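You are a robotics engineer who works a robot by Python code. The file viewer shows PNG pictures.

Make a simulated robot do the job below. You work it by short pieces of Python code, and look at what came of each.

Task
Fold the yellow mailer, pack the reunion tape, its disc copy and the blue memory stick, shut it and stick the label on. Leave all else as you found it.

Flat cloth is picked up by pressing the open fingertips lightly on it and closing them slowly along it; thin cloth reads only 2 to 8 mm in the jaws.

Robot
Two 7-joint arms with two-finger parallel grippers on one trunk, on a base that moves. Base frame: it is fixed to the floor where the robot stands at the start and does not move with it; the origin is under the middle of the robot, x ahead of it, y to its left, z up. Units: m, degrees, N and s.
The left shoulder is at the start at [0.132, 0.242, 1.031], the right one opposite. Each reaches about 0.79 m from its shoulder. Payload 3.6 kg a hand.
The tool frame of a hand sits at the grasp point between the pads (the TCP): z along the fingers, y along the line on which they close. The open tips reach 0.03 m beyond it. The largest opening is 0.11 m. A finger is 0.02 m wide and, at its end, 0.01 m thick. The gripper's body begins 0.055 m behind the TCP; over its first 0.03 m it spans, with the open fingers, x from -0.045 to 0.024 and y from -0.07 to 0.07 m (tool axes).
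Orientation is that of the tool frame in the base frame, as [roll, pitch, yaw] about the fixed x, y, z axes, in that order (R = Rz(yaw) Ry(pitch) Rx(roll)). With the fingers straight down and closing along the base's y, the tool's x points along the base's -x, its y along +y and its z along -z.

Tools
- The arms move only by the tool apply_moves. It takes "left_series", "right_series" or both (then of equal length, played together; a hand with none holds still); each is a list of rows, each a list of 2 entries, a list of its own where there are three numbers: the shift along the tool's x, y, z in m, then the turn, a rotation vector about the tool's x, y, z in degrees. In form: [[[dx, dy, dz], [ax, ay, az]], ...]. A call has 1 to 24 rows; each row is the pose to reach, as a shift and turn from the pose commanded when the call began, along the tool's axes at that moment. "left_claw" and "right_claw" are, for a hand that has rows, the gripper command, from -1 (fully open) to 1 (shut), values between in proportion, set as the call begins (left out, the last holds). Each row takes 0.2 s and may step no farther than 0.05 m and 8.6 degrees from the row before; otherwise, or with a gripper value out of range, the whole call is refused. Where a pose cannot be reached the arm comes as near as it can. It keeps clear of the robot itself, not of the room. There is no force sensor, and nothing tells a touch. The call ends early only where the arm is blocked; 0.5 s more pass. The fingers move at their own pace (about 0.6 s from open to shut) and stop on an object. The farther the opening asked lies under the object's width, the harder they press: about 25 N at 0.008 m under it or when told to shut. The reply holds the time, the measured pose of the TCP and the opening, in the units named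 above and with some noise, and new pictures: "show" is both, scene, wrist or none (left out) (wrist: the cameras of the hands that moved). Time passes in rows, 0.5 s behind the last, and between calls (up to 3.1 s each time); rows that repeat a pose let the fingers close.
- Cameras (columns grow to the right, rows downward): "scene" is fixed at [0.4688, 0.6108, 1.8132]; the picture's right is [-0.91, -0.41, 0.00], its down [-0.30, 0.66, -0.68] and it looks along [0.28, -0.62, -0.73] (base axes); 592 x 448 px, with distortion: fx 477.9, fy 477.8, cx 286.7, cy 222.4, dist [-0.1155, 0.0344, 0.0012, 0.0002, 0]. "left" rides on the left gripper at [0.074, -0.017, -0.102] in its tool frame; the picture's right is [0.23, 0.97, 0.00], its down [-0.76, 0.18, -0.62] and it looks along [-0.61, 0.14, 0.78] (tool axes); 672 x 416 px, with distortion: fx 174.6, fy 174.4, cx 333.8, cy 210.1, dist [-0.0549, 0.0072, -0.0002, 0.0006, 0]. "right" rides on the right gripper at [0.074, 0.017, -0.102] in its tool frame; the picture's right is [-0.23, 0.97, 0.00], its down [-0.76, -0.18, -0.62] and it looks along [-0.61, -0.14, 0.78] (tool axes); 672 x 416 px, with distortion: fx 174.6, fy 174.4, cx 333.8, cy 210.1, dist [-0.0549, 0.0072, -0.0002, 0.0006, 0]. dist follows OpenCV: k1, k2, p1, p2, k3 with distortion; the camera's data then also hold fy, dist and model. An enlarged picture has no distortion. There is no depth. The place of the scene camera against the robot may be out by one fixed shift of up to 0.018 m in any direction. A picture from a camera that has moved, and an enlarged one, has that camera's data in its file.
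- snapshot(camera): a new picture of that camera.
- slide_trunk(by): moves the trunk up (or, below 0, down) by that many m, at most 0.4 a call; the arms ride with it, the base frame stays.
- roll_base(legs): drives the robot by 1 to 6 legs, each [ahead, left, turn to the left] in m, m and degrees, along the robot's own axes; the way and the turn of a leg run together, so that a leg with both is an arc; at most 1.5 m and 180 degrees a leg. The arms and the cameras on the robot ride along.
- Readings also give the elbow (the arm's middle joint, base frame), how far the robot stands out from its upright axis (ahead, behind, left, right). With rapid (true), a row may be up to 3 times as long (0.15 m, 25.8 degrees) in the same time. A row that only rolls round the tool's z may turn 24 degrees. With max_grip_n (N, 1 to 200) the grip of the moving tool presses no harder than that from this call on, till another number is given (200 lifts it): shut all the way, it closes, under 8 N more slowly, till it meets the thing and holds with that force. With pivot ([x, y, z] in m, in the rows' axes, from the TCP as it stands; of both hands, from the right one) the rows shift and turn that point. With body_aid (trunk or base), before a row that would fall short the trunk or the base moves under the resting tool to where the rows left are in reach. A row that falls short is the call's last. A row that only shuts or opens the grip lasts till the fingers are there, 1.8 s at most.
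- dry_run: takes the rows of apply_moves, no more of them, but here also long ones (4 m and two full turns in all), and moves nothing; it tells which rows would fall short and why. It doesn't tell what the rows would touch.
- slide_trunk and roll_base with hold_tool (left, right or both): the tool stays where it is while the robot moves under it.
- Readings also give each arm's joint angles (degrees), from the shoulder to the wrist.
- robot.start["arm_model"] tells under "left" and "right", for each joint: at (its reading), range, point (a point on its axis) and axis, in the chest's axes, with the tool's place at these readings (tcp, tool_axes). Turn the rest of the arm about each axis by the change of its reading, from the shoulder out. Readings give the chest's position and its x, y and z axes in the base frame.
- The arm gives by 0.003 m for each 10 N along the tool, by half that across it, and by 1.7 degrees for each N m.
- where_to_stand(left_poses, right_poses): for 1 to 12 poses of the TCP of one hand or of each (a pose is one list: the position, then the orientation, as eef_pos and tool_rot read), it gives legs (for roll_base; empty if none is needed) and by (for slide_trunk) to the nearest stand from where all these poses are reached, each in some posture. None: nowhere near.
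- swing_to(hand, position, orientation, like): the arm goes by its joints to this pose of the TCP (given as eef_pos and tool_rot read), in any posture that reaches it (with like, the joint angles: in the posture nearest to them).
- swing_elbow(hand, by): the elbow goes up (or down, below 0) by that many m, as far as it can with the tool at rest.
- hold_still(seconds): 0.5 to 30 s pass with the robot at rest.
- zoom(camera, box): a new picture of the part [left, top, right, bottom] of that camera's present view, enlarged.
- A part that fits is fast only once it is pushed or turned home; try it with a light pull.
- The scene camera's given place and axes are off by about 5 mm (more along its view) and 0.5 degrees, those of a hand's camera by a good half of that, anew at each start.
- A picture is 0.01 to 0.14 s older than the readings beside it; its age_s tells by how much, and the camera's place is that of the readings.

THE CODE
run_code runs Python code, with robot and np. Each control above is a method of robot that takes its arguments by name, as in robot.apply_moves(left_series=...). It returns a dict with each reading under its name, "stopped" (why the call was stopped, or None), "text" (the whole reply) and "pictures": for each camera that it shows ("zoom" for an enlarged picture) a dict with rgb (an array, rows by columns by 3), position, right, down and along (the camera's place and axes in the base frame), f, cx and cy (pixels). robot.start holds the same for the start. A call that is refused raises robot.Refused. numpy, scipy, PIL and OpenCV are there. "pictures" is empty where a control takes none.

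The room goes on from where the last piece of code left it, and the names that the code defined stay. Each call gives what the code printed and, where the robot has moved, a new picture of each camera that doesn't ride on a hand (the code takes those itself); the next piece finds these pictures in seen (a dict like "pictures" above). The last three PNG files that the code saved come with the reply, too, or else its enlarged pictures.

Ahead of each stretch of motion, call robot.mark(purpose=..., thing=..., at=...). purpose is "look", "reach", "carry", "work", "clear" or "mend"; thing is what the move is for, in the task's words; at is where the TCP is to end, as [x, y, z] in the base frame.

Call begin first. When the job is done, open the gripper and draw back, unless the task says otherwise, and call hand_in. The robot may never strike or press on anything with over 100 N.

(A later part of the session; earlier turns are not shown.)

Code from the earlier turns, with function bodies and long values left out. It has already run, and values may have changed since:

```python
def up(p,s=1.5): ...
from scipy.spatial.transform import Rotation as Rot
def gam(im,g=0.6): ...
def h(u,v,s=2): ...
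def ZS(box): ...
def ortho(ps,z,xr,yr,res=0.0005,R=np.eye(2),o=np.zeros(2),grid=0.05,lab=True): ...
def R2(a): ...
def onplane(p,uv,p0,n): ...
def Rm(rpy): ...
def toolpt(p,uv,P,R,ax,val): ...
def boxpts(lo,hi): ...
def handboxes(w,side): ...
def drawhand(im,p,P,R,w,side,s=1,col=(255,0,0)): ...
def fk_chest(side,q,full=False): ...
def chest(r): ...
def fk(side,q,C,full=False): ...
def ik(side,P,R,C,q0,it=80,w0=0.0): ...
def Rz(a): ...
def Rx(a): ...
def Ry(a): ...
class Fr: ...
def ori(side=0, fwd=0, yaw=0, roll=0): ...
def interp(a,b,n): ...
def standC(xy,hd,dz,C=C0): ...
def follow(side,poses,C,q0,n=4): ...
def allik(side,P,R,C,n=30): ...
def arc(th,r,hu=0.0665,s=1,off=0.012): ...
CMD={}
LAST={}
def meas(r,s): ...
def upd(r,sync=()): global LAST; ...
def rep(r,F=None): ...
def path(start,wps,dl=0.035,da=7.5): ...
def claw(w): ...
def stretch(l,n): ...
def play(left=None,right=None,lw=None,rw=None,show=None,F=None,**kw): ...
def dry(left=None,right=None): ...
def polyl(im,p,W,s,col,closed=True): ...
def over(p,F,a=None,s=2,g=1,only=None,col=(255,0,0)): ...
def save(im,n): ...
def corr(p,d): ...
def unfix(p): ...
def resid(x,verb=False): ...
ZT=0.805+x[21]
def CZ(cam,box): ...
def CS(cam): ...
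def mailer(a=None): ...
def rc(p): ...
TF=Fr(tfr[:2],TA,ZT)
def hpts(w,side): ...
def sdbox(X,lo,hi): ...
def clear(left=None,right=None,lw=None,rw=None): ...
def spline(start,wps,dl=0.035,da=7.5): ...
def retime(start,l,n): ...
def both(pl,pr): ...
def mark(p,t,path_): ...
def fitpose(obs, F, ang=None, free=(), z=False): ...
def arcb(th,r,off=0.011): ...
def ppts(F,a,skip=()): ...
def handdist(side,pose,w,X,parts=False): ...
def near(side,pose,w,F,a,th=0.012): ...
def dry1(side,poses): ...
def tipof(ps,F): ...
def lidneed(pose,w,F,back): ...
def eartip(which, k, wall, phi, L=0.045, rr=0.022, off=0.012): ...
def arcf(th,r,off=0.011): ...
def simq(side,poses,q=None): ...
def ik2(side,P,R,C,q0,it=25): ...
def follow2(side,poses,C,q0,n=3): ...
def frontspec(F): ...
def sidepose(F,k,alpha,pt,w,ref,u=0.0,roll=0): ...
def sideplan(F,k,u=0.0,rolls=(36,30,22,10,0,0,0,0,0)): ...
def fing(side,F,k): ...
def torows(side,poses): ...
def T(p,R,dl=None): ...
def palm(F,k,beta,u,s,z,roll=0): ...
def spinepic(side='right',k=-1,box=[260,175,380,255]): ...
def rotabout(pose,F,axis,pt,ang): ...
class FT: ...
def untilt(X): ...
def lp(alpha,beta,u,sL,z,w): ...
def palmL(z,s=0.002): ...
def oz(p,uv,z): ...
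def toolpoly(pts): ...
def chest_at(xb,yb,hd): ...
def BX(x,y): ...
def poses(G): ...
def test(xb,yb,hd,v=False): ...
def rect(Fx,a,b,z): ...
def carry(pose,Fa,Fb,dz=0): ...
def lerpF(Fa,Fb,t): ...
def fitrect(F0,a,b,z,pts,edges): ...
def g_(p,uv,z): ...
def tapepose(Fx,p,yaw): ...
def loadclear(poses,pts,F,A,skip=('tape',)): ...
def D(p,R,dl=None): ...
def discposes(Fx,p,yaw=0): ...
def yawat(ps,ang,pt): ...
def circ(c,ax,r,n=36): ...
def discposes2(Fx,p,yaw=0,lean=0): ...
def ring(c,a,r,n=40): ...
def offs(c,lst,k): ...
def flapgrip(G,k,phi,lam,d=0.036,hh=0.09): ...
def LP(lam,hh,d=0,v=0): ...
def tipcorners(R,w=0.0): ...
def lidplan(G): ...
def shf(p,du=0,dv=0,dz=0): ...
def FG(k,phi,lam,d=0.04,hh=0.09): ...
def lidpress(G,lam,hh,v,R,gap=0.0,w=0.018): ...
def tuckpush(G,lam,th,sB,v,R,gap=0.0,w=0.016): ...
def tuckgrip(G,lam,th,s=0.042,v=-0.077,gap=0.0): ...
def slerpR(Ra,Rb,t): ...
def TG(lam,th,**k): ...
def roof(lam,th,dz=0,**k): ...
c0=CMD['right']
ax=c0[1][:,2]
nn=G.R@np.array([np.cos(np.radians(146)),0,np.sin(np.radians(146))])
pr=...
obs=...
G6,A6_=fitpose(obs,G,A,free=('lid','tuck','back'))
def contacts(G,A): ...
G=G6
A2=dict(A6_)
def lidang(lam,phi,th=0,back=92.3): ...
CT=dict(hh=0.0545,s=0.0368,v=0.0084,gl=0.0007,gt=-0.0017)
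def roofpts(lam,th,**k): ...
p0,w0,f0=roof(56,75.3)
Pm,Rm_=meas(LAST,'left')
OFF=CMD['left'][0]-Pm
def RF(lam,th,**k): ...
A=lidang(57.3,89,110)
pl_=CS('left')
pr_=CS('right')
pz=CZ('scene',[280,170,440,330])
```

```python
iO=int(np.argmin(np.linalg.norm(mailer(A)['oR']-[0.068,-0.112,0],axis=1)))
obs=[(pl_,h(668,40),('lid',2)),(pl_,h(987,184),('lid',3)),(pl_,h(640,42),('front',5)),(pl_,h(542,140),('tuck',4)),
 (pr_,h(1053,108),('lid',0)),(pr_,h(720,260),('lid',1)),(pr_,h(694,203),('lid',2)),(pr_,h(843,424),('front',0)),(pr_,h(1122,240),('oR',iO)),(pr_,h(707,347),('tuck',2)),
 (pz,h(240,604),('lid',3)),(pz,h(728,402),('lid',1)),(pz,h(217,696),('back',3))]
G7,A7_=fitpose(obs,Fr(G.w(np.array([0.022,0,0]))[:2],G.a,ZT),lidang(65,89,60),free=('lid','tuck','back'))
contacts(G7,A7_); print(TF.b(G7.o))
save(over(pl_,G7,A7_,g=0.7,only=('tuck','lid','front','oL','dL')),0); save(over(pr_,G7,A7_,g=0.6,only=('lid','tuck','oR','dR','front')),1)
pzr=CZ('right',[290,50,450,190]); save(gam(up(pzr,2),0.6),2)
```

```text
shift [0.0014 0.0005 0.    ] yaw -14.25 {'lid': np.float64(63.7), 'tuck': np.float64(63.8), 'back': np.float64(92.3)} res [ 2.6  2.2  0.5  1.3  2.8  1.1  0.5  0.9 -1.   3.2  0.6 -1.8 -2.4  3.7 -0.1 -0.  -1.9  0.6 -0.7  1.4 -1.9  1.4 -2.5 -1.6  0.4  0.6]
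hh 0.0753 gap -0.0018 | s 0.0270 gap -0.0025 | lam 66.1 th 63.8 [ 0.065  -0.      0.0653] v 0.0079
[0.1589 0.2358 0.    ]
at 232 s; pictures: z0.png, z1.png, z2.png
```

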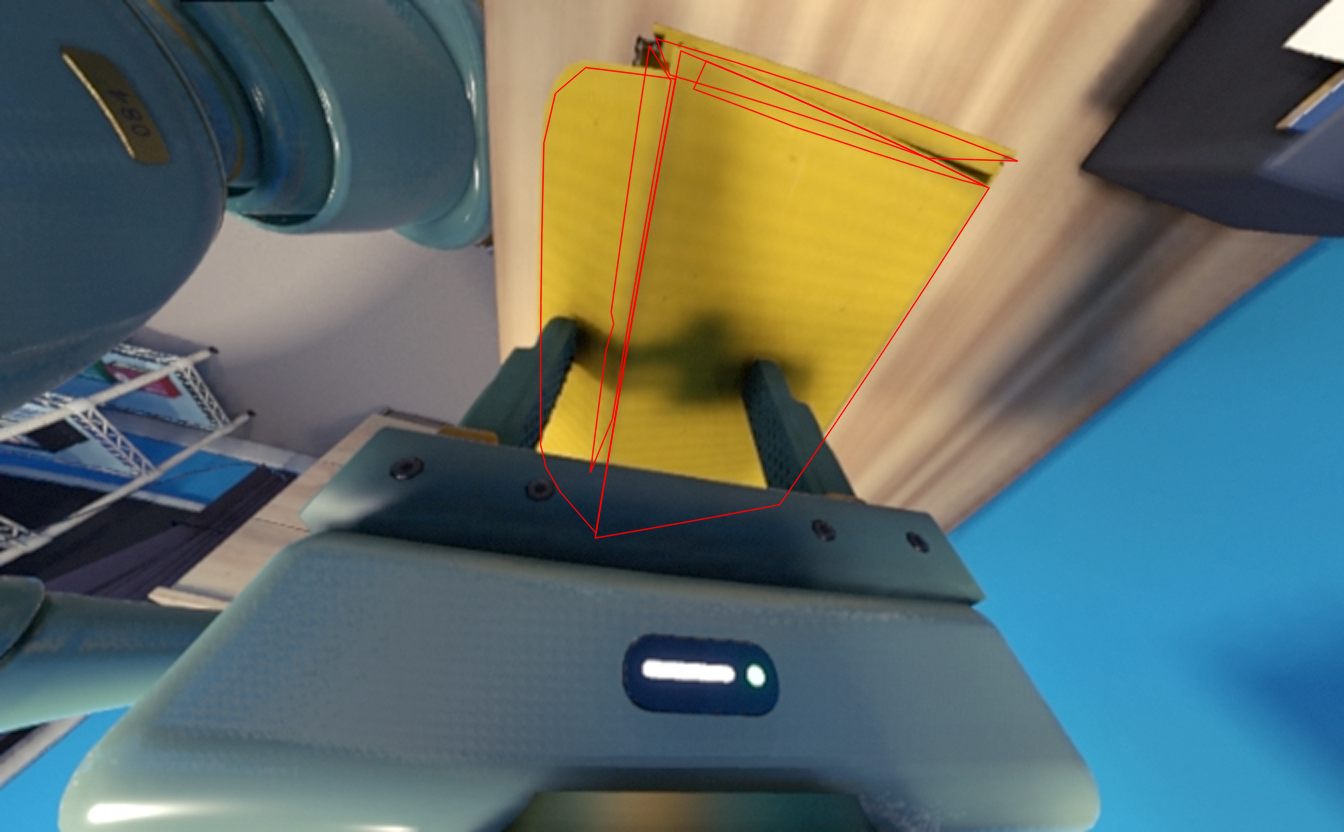

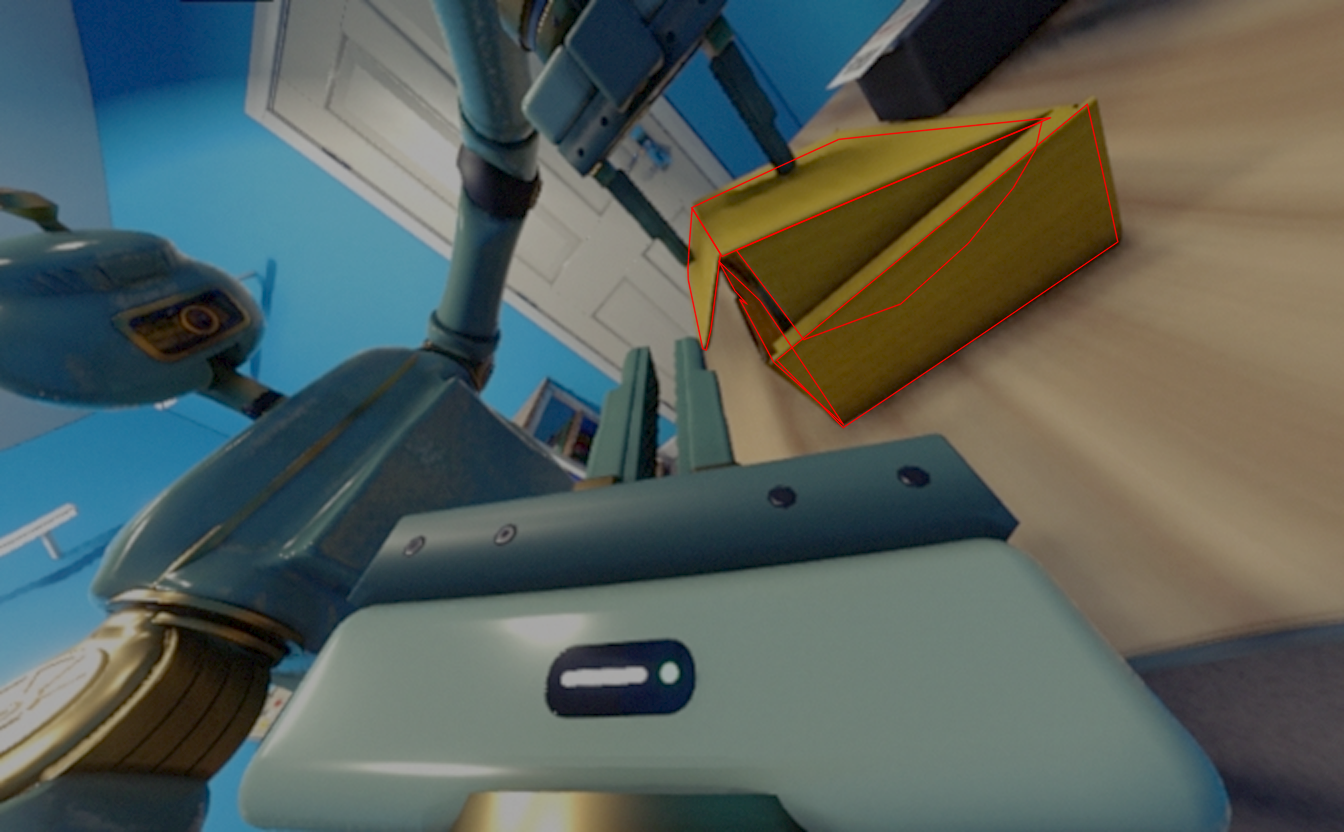

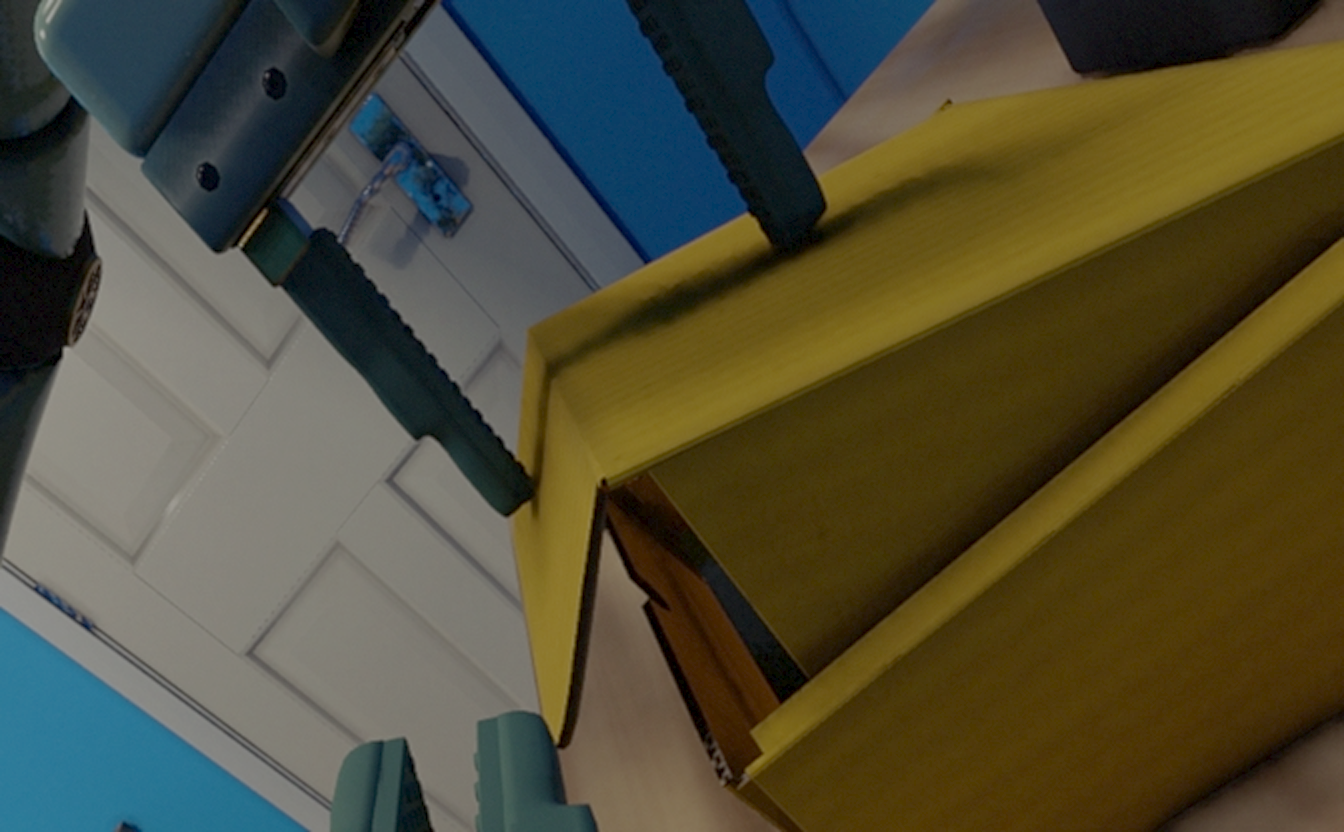

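```python
G=G7; F=G; A2=dict(A7_); HNG=mailer(A7_)['lid'][0]*[1,0,1]
CT=dict(hh=0.075,s=0.027,v=0.008,gl=0.0003,gt=-0.001)
def backgrasp(G,uf=-0.036,zf=0.0815,w=0.104,vtip=-0.097,tilt=15,yaw=0,zr=None):
    # front finger's pad centre at (uf,zf); rear finger's pad at the back wall
    ur=0.0705; dz=np.sqrt(max(w*w-(ur-uf)**2,0)) if zr is None else zf-zr
    ro=np.degrees(np.arctan2(dz,ur-uf)); w=np.hypot(dz,ur-uf)
    z=np.array([0,1,0.]); y=np.array([np.cos(np.radians(ro)),0,-np.sin(np.radians(ro))]); x=np.cross(y,z)
    R=np.c_[x,y,z]; R=Rot.from_rotvec(-y*np.radians(tilt)).as_matrix()@R
    p=G.tip(np.array([(uf+ur)/2,vtip,zf-dz/2]),R)
    return rotabout(p,G,(0,0,1),(ur,vtip,0),yaw),w
bg,w=backgrasp(G,zr=0.053); print(w,(G.R.T@bg[1]).round(2),(G.R.T@CMD['right'][1]).round(2))
for lam in (45,47,49,51): print(lam,near('right',bg,w,G,lidang(lam,89,15),0.012),mailer(lidang(lam,89,15))['dR'][4:6][:,[0,2]].round(4).tolist())
def pusher(G,lam,th,s,v,f,side=0,w=0.073,gap=0.0):
    R=ori(side,f,0,90); pt=roofpts(lam,th,s=s,v=v,gt=CT['gt']+gap)[1]
    y=R[:,1]*np.sign(R[0,1]); return G.tip(pt+y*w/2,R)
for xb,yb in ((None,None),(-0.44,0.22)):
    Cb=chest(LAST) if xb is None else chest_at(xb,yb,-15.2)
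    for side in (0,-8):
        o=follow2('left',[pusher(G,48,15,0.044,-0.06,5,side),pusher(G,48,70,0.044,-0.06,5,side),pusher(G,48,112,0.042,-0.06,0,side),pusher(G,56,112,0.04,-0.06,0,side),pusher(G,72,102,0.032,-0.06,8,side)],Cb,LAST['left_joint angles'],8)
        print(xb,side,[(q[[1,3]].round().tolist(),round(e,4)) for q,e in o])
    o=follow2('right',[backgrasp(G,zr=0.053,vtip=-0.125)[0],bg,backgrasp(G,zr=0.053,yaw=6)[0]],Cb,LAST['right_joint angles'],8)
    for q,e in o: print('  right',q.round(),round(e,4),TF.b(fk('right',q,Cb,True)[2][3]).round(2))
clear(None,[bg],0.073,0.11)
```

```text
0.11024744895007774 [[ 0.25  0.97 -0.07]
 [ 0.26  0.    0.97]
 [ 0.93 -0.26 -0.25]] [[ 0.56  0.83  0.03]
 [-0.02 -0.02  1.  ]
 [ 0.83 -0.56  0.  ]]
45 ['f-back 3', 'f-lid 8', 'f-dR -2', 'f-efR 12', 'f-ebR 3', 'f-oR 1', 'f-iR 5'] [[-0.0147, 0.0689], [-0.0485, 0.1027]]
47 ['f-back 3', 'f-lid 8', 'f-dR -3', 'f-efR 12', 'f-ebR 3', 'f-oR 1', 'f-iR 5'] [[-0.0148, 0.0661], [-0.0498, 0.0987]]
49 ['f-back 3', 'f-lid 8', 'f-dR -4', 'f-efR 12', 'f-ebR 3', 'f-oR 1', 'f-iR 5'] [[-0.0148, 0.0633], [-0.0509, 0.0947]]
51 ['f-back 3', 'f-lid 8', 'f-dR -3', 'f-efR 12', 'f-ebR 3', 'f-oR 1', 'f-iR 5'] [[-0.0147, 0.0606], [-0.0518, 0.0906]]
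None 0 [([-11.0, 48.0], np.float64(0.0)), ([-9.0, 53.0], np.float64(0.0)), ([-18.0, 31.0], np.float64(0.0)), ([-15.0, 37.0], np.float64(0.0)), ([-7.0, 60.0], np.float64(0.0))]
None -8 [([-4.0, 57.0], np.float64(0.0)), ([-3.0, 62.0], np.float64(0.0)), ([-9.0, 45.0], np.float64(0.0)), ([-8.0, 49.0], np.float64(0.0)), ([-1.0, 67.0], np.float64(0.0))]
  right [  87.   35.  -66.   54.  -63.   95. -102.] 0.0 [-0.09 -0.15  0.14]
  right [ 86.  33. -65.  57. -64.  90. -98.] 0.0 [-0.09 -0.14  0.14]
  right [  90.   28.  -69.   44.  -67.  105. -110.] 0.0 [-0.07 -0.12  0.15]
-0.44 0 [([1.0, 71.0], np.float64(0.0)), ([2.0, 75.0], np.float64(0.0)), ([-1.0, 62.0], np.float64(0.0)), ([-0.0, 65.0], np.float64(0.0)), ([4.0, 80.0], np.float64(0.0))]
-0.44 -8 [([7.0, 77.0], np.float64(0.0)), ([8.0, 81.0], np.float64(0.0)), ([4.0, 69.0], np.float64(0.0)), ([5.0, 72.0], np.float64(0.0)), ([9.0, 85.0], np.float64(0.0))]
  right [ 82.  41. -65.  73. -60.  81. -90.] 0.0 [-0.07 -0.21  0.13]
  right [ 81.  38. -64.  75. -61.  77. -87.] 0.0 [-0.07 -0.2   0.12]
  right [ 84.  35. -65.  66. -64.  89. -96.] 0.0 [-0.05 -0.18  0.13]
n 1 {'Rtable': (0.0398, 0)}
at 232 s; pictures: none, as the robot has not moved
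```

```python
c0=CMD['left']
hov=pusher(G,42,13,0.043,-0.064,3,-6,gap=0.006)
pl=spline(c0,[shf(c0,-0.001,0,0.012)+(0.008,),shf(c0,-0.001,0,0.035)+(0.016,),hov],dl=0.022)
for a in pl: print(tipof(a,G).round(3))
clear(pl,None,0.073,0.01)
mark('mend','lid tuck flap',pl)
r=play(left=pl,F=G)
A=lidang(66,89,13)
pl_=CS('left'); pr_=CS('right'); pz=CZ('scene',[260,170,420,330])
save(over(pl_,G,A,g=0.7,only=('tuck','lid','front','oL','dL')),0); save(over(pr_,G,A,g=0.6,only=('lid','tuck','oR','dR','front')),1); save(over(pz,G,A,only=('dL','lid','tuck','front','oL')),2)
```

```text
[-0.039  0.007  0.104]
[-0.039  0.007  0.114]
[-0.039  0.007  0.129]
[-0.039  0.005  0.143]
[-0.036 -0.004  0.156]
[-0.032 -0.019  0.17 ]
[-0.026 -0.04   0.182]
[-0.02  -0.064  0.195]
n 8 {}
t 233.9 stopped None
left tip [-0.0221 -0.0633  0.1947] err mm [-2.2  1.3  0.1] deg [-0.2  0.1 -0. ] w 0.0727 q [ 129  -11  -88   41  147 -120    6]
right tip [-0.0999 -0.1331  0.1103] err mm [ 0.5 -3.2 -2. ] deg [0.3 0.2 0.1] w 0.0094 q [ 67  60 -57  98 -37  67 -75]
at 234 s; pictures: scene, z0.png, z1.png, z2.png
```

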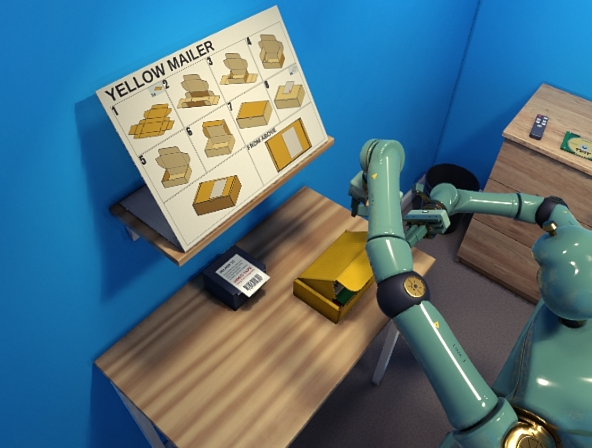

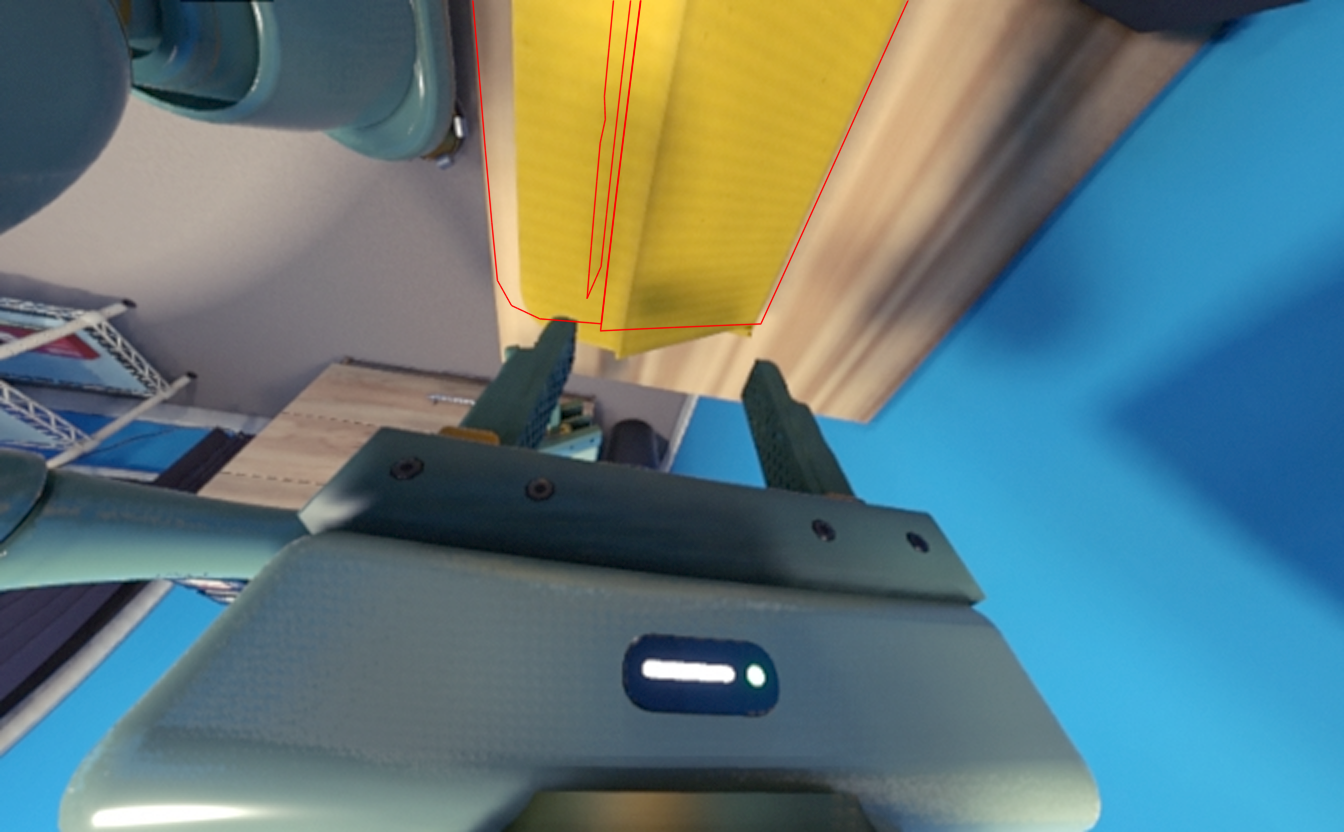

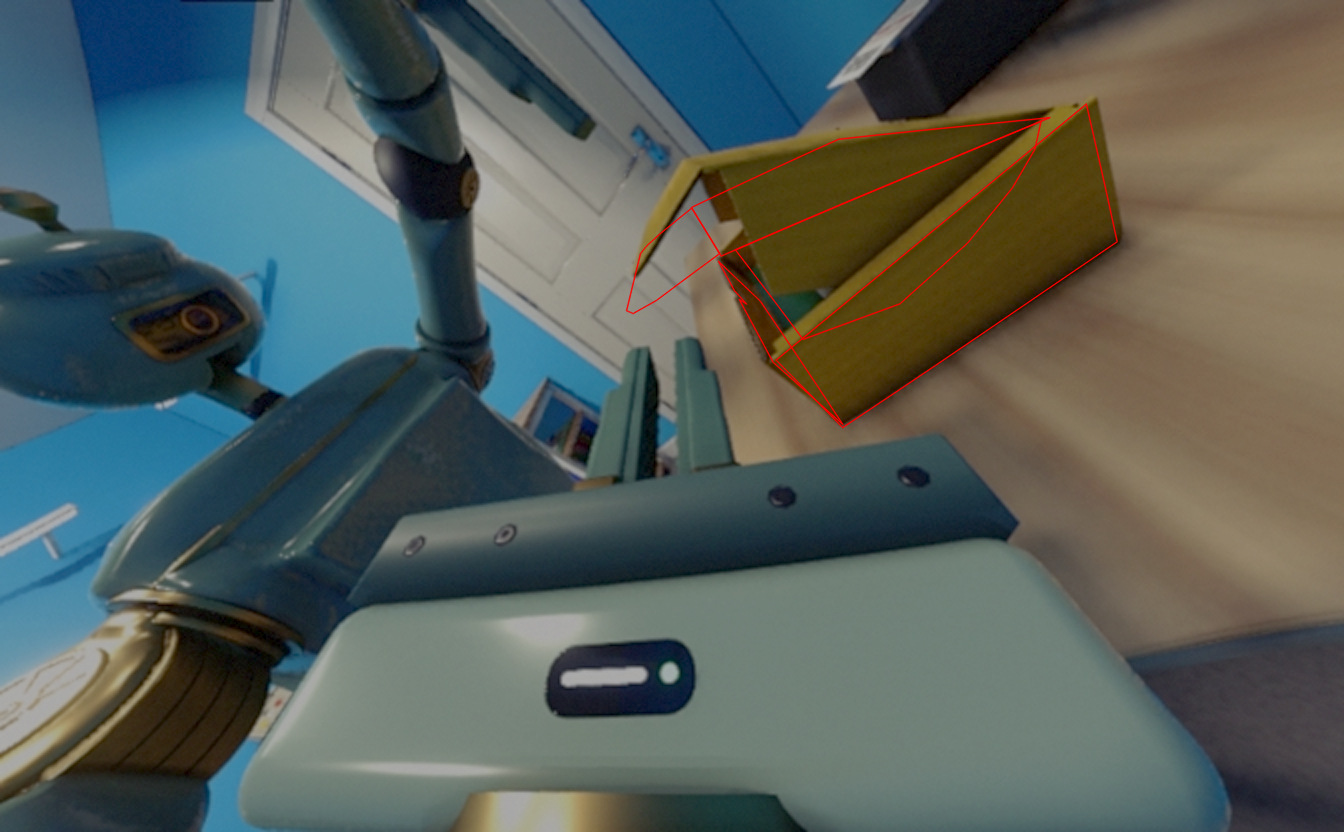

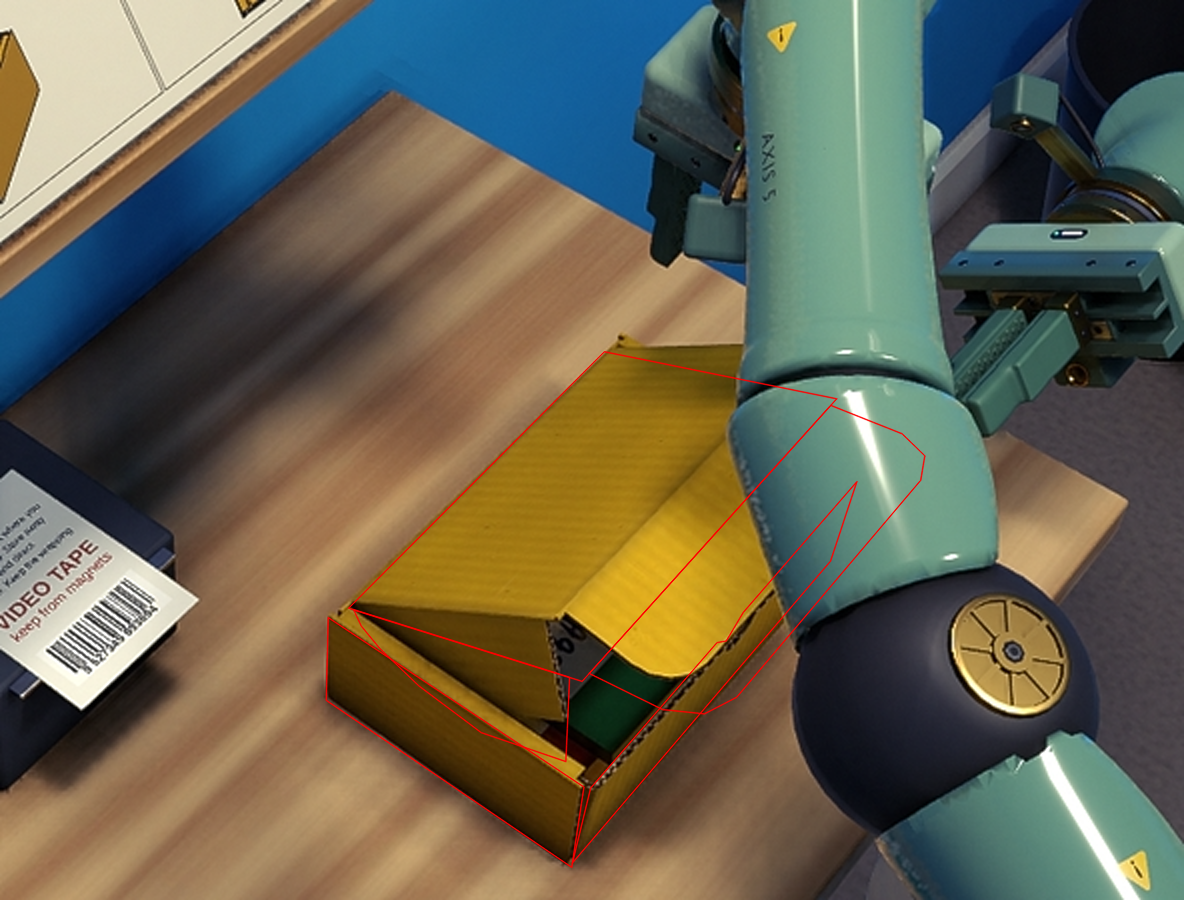

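```python
obs=[(pl_,h(619,357),('lid',1)),(pl_,h(750,322),('lid',0)),(pl_,h(519,283),('tuck',3)),
 (pr_,h(1053,108),('lid',0)),(pr_,h(698,168),('lid',1)),(pr_,h(843,424),('front',0)),(pr_,h(1122,240),('oR',iO)),(pr_,h(639,275),('tuck',2)),
 (pz,h(352,603),('lid',3)),(pz,h(562,617),('lid',2)),(pz,h(328,698),('back',3)),(pz,h(590,787),('front',5)),(pz,h(572,863),('front',6)),(pz,h(675,677),('tuck',5))]
G8,A8_=fitpose(obs,G,lidang(52,89,50),free=('lid','tuck','back','front'))
save(over(pl_,G8,A8_,g=0.7,only=('tuck','lid','front','oL','dL')),0); save(over(pr_,G8,A8_,g=0.6,only=('lid','tuck','oR','dR','front')),1); save(over(pz,G8,A8_,only=('dL','lid','tuck','front','oL')),2)
```

```text
shift [ 0.0007 -0.0008  0.    ] yaw -14.62 {'lid': np.float64(47.3), 'tuck': np.float64(48.8), 'back': np.float64(94.3), 'front': np.float64(86.1)} res [ 0.7  2.6  5.7  1.7  1.6  4.2 -2.5  5.   0.8  2.6 -0.3  0.1 -1.   0.7 -0.7  1.9 -0.2  1.9 -2.7  0.7  0.7 -1.4  0.  -0.1 -0.9 -1.2 -0.7  0.7]
at 234 s; pictures: z0.png, z1.png, z2.png
```

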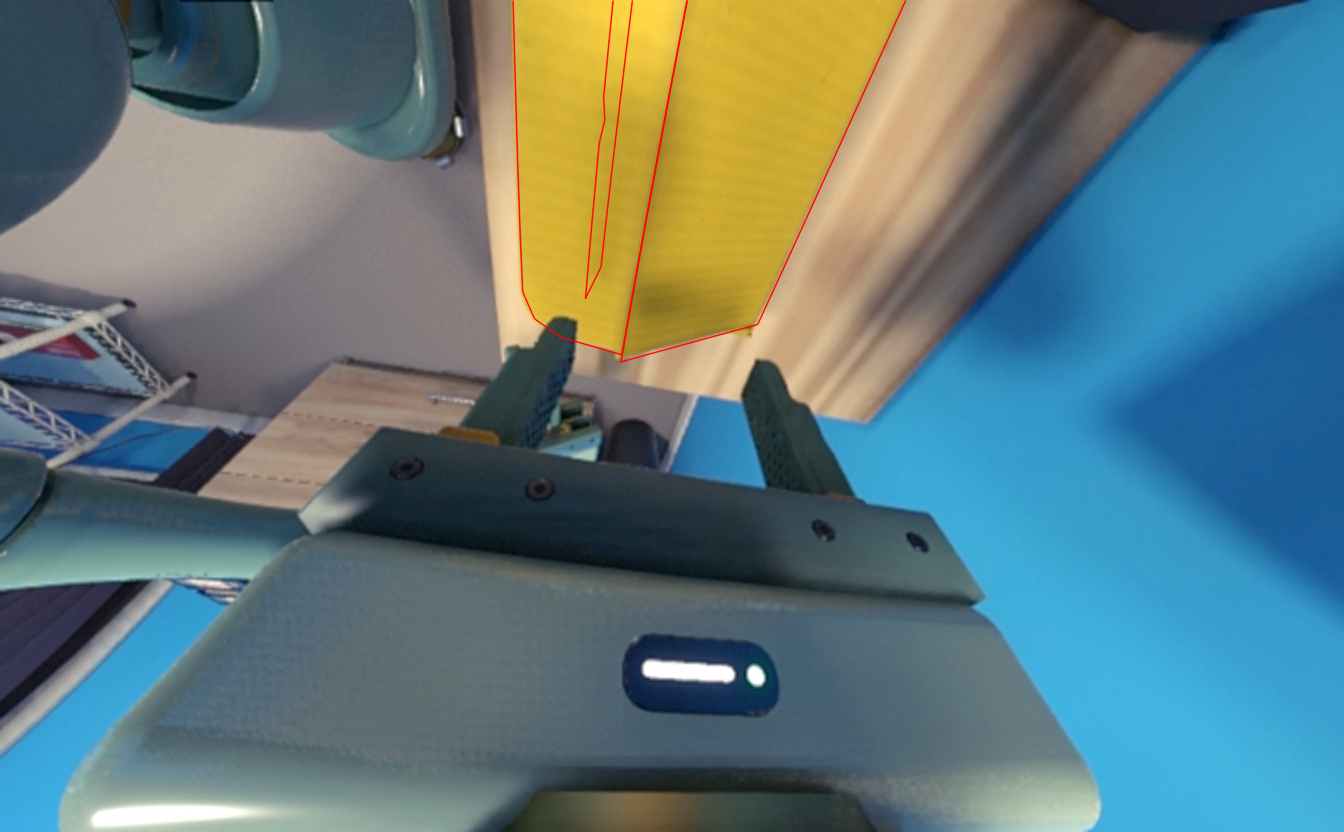

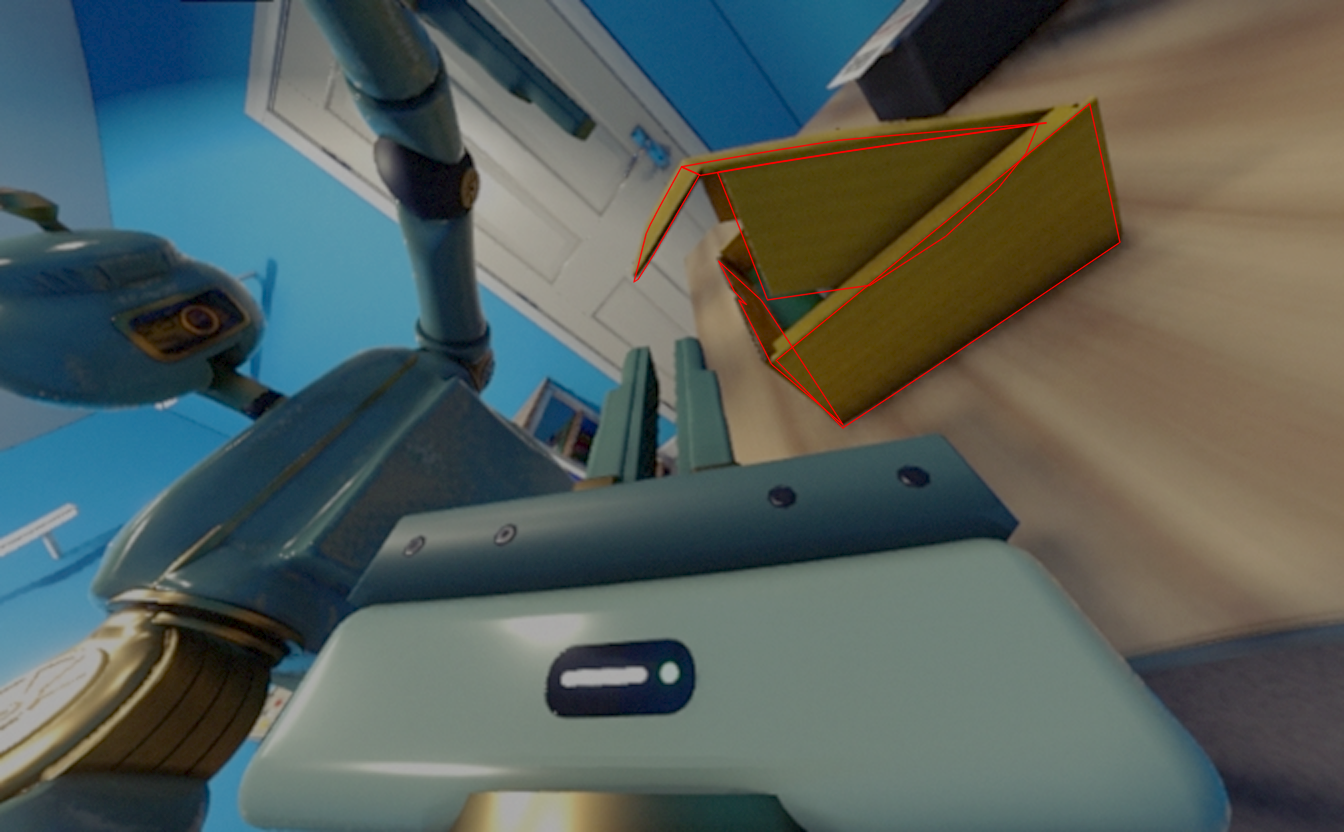

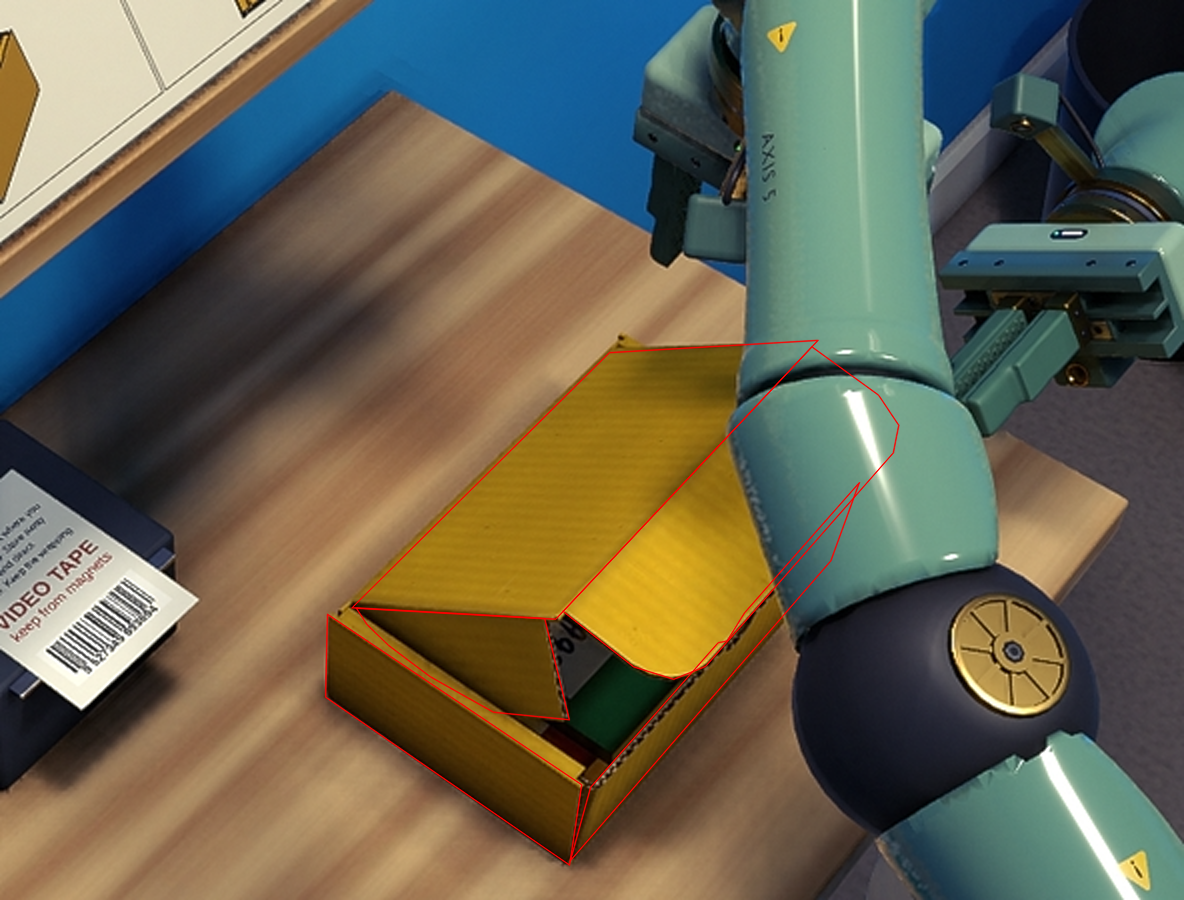

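```python
A8_['back']=93.3; G=G8; F=G; A2=dict(A8_); HNG=mailer(A2)['lid'][0]*[1,0,1]; LAM=51.5
def lidang(lam,phi,th=0,back=93.3):
    a=dict(A2); a.update(back=back,lid=lam+90-back,dR=phi,dL=phi,tuck=th); return a
A=lidang(LAM,89,49)
Rc=G.R.T@CMD['right'][1]
Rstop=Rz(-8)@Rx(-28)@Ry(-15)@np.c_[[0.56,0,0.828],[0.828,0,-0.56],[0,1,0]]; Rstop=Rot.from_matrix(Rstop).as_matrix(); print(Rstop.round(2))
for u in (0.088,0.092,0.096,0.1):
    st=G.tip(np.array([u,-0.08,0.03]),Rstop); print(u,near('right',st,0.0094,G,A,0.008))
X=ppts(G,A); X=np.vstack([X['oR'],X['back']])
def fd(u): return handdist('right',G.tip(np.array([u,-0.08,0.03]),Rstop),0.0094,X)['f']
from scipy.optimize import brentq
us=brentq(lambda u:fd(u)-0.002,0.085,0.11); print(us)
st=G.tip(np.array([us,-0.08,0.03]),Rstop)
pre=(st[0]-0.045*st[1][:,2]+0.005*G.R[:,0],st[1])
pr=spline(CMD['right'],[T((0.0,-0.142,0.088),slerpR(Rc,Rstop,0.55)),T((0.075,-0.138,0.062),slerpR(Rc,Rstop,0.95)),shf(st,0.006,-0.012,0.006)+(0.025,),(st[0],st[1],0.012)],dl=0.035)
for a in pr: print(tipof(a,G).round(3),near('right',a,0.0094,G,A,0.012))
o=follow2('right',pr,chest(LAST),LAST['right_joint angles'],3); print(o[-1][0].round(),o[-1][1])
sw=[pusher(G,LAM,t,0.046,-0.064,3,-6) for t in np.linspace(49,108,8)]
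clear(stretch(sw,len(pr)),pr,0.073,0.0094); clear(sw,[st],0.073,0.0094); dry(None,pr)
for a,t in zip(sw,np.linspace(49,108,8)): print(round(t),tipof(a,G).round(3),near('left',a,0.073,G,lidang(LAM,89,t),0.02))
```

```text
[[ 0.39  0.91  0.12]
 [ 0.39 -0.28  0.87]
 [ 0.83 -0.29 -0.47]]
0.088 ['f-back -2', 'f-lid 6', 'f-ebR -3', 'f-oR -6', 'f-iR -1']
0.092 ['f-back 1', 'f-ebR 1', 'f-oR -2', 'f-iR 3']
0.096 ['f-back 4', 'f-ebR 4', 'f-oR 1', 'f-iR 7']
0.1 ['f-back 8', 'f-oR 5']
0.096878174145132
[-0.067 -0.136  0.105] []
[-0.033 -0.141  0.097] []
[-0.    -0.142  0.088] []
[ 0.036 -0.142  0.077] []
[ 0.069 -0.139  0.065] []
[ 0.089 -0.128  0.054] []
[ 0.101 -0.105  0.042] []
[ 0.102 -0.089  0.034] ['f-back 11', 'f-ebR 11', 'f-oR 8']
[ 0.097 -0.08   0.03 ] ['f-back 5', 'f-ebR 5', 'f-oR 2', 'f-iR 7']
[ 93.  22. -71.  39. -71.  81. -86.] 1.6713103520544278e-15
n 9 {'Rtable': (0.0174, 8)}
n 8 {'Rtable': (0.0174, 0)}
every row is in reach
49 [-0.048 -0.064  0.14 ] ['f-lid 12', 'f-tuck -1']
57 [-0.047 -0.064  0.134] ['f-lid 8', 'f-tuck -1']
66 [-0.044 -0.064  0.128] ['f-lid 5', 'f-tuck -1']
74 [-0.04  -0.064  0.122] ['f-lid 3', 'f-tuck -1']
83 [-0.036 -0.064  0.117] ['f-lid 2', 'f-tuck -1']
91 [-0.031 -0.064  0.113] ['f-lid 2', 'f-tuck -1']
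100 [-0.025 -0.064  0.109] ['f-lid 3', 'f-tuck -1']
108 [-0.019 -0.064  0.106] ['f-lid 4', 'f-tuck -1']
at 234 s; pictures: scene
```

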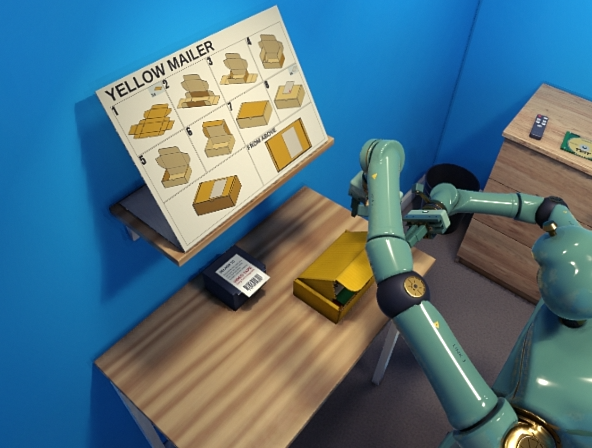

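```python
WP=0.082
def PU(lam,th,s=0.046,f=6,gap=0.0): return shf(pusher(G,lam,th,s,-0.064,f,-5,WP,gap),0.002,-0.001,0)
st=G.tip(np.array([us-0.0005,-0.078,0.032]),Rstop)
pr=spline(CMD['right'],[T((0.0,-0.142,0.088),slerpR(Rc,Rstop,0.55)),T((0.075,-0.138,0.064),slerpR(Rc,Rstop,0.95)),shf(st,0.006,-0.012,0.006)+(0.025,),(st[0],st[1],0.012)],dl=0.035)
pl=path(CMD['left'],[PU(LAM,49,gap=0.005)],dl=0.01)
pl,pr=both(pl,pr)
mark('reach','yellow mailer, lid tuck flap',pr)
r=play(left=pl,right=pr,lw=WP,F=G)
pl_=CS('left'); pr_=CS('right'); pz=CZ('scene',[260,170,420,330])
save(over(pl_,G,A,g=0.7,only=('tuck','lid','front','oL','dL')),0); save(over(pr_,G,A,g=0.6,only=('lid','tuck','oR','dR','front','back')),1); save(over(pz,G,A,only=('dL','lid','tuck','front','oL')),2)
```

```text
t 236.2 stopped None
left tip [-0.044  -0.0644  0.1477] err mm [-0.8  0.8  0. ] deg [ 0.1  0.  -0.3] w 0.0818 q [ 126   -4  -90   61  137 -110   12]
right tip [ 0.0964 -0.0793  0.0294] err mm [-0.4 -1.3 -2.6] deg [ 0.1 -0.2 -0.2] w 0.0094 q [ 93  22 -73  40 -69  80 -86]
at 236 s; pictures: scene, z0.png, z1.png, z2.png
```

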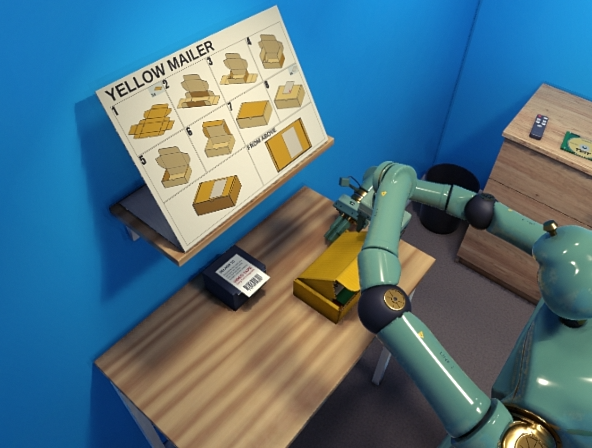

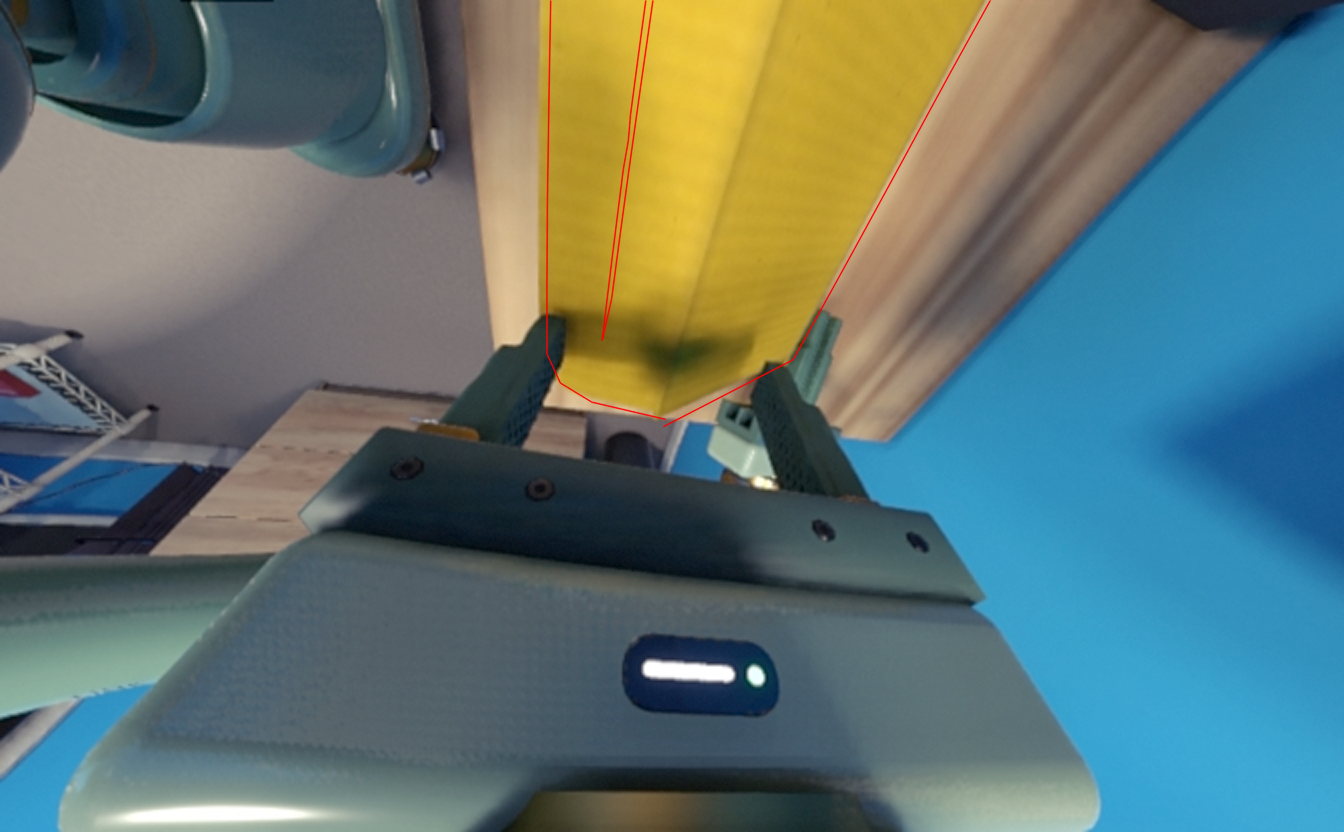

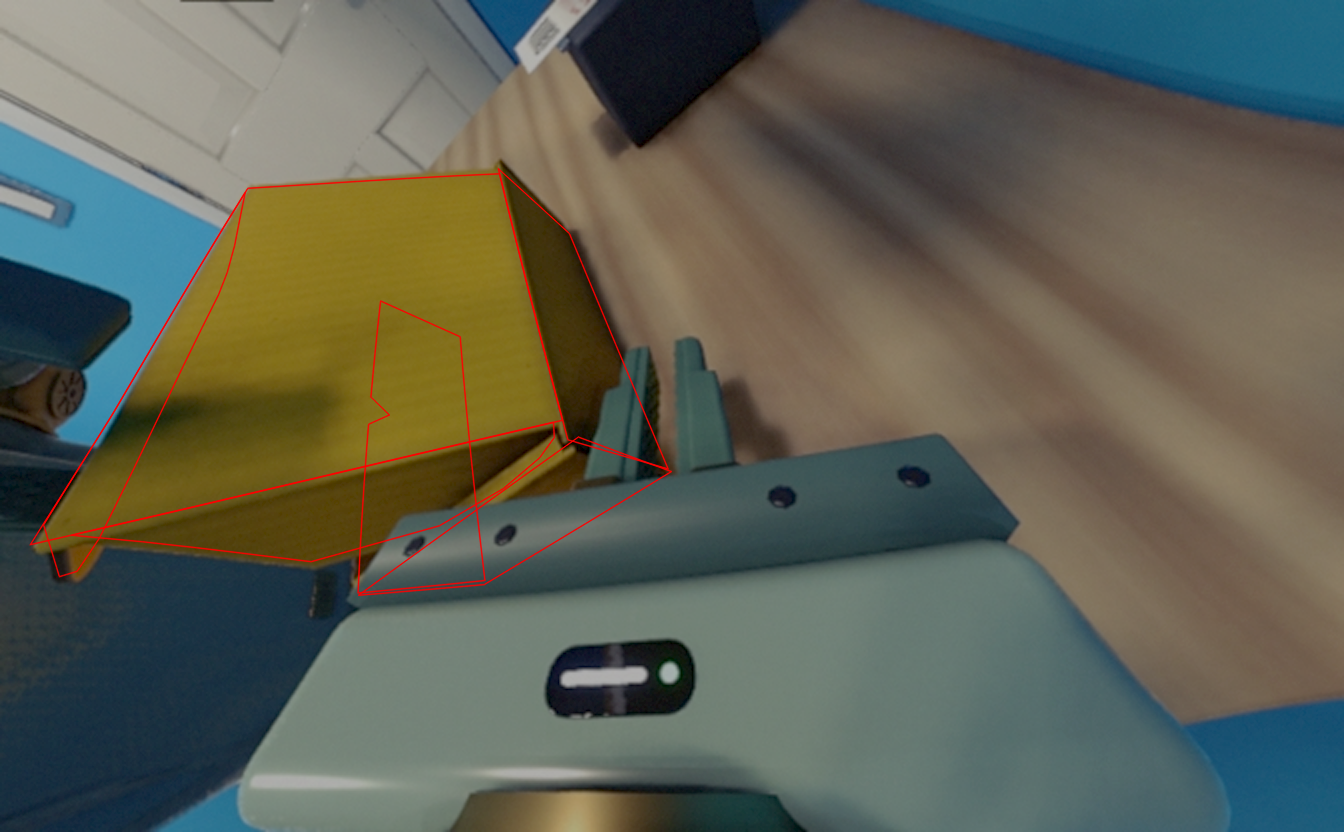

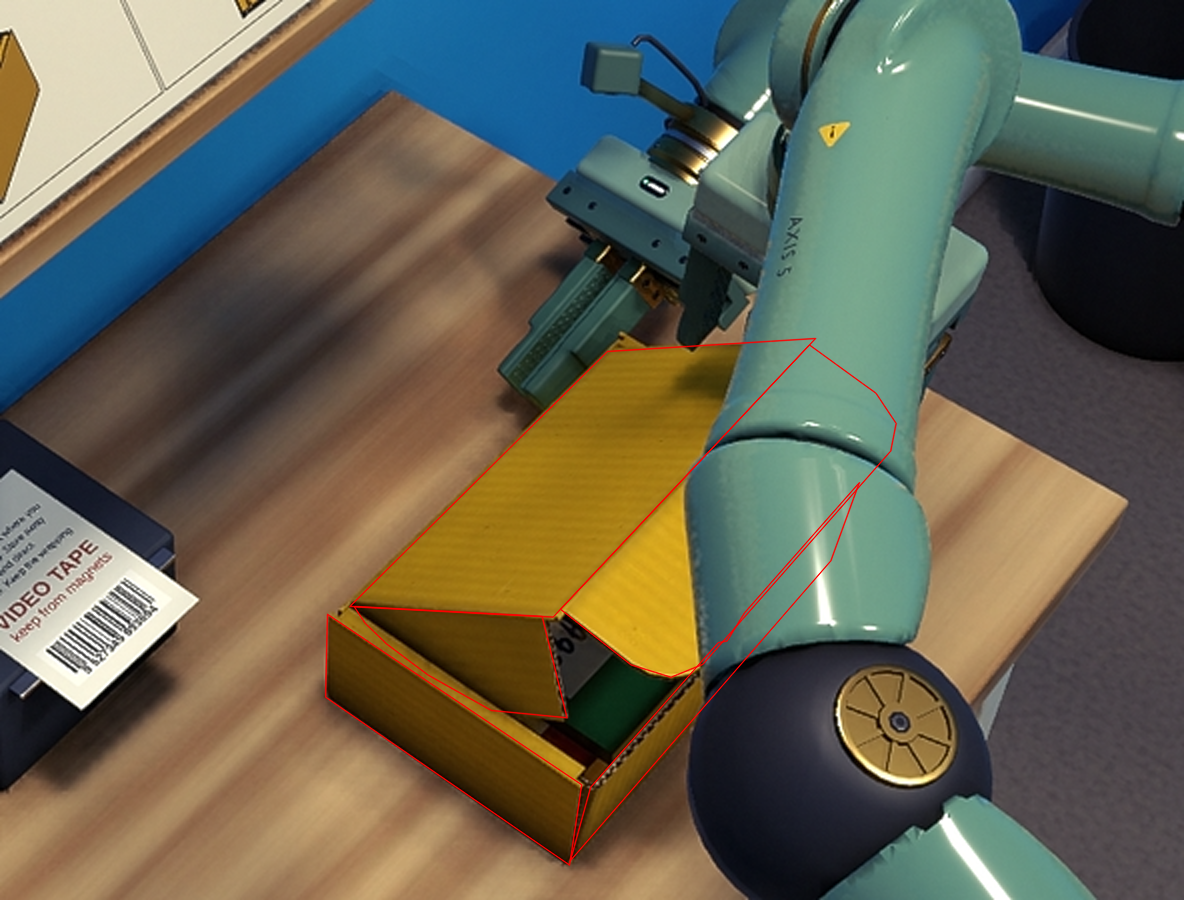

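```python
sw=[PU(LAM,t,0.047) for t in (53,62,71,80,88,95,101)]
mark('work','lid tuck flap',[PU(71,102,0.032,2)])
r=play(left=sw,F=G); A=lidang(LAM,89,101)
pl_=CS('left'); pr_=CS('right'); pz=CZ('scene',[260,170,420,330])
save(over(pl_,G,A,g=0.7,only=('tuck','lid','front','oL','dL')),0); save(over(pr_,G,A,g=0.6,only=('lid','tuck','oR','dR','back')),1); save(over(pz,G,A,only=('dL','lid','tuck','front','oL')),2)
```

```text
t 237.8 stopped None
left tip [-0.0189 -0.0651  0.1095] err mm [-0.8  0.1 -0.5] deg [ 0.1  0.2 -0.4] w 0.0824 q [ 120   -6  -90   55  132 -108    6]
right tip [ 0.0963 -0.0796  0.0298] err mm [-0.5 -1.6 -2.2] deg [ 0.  -0.1  0. ] w 0.0089 q [ 94  22 -73  39 -69  80 -86]
at 238 s; pictures: scene, z0.png, z1.png, z2.png
```

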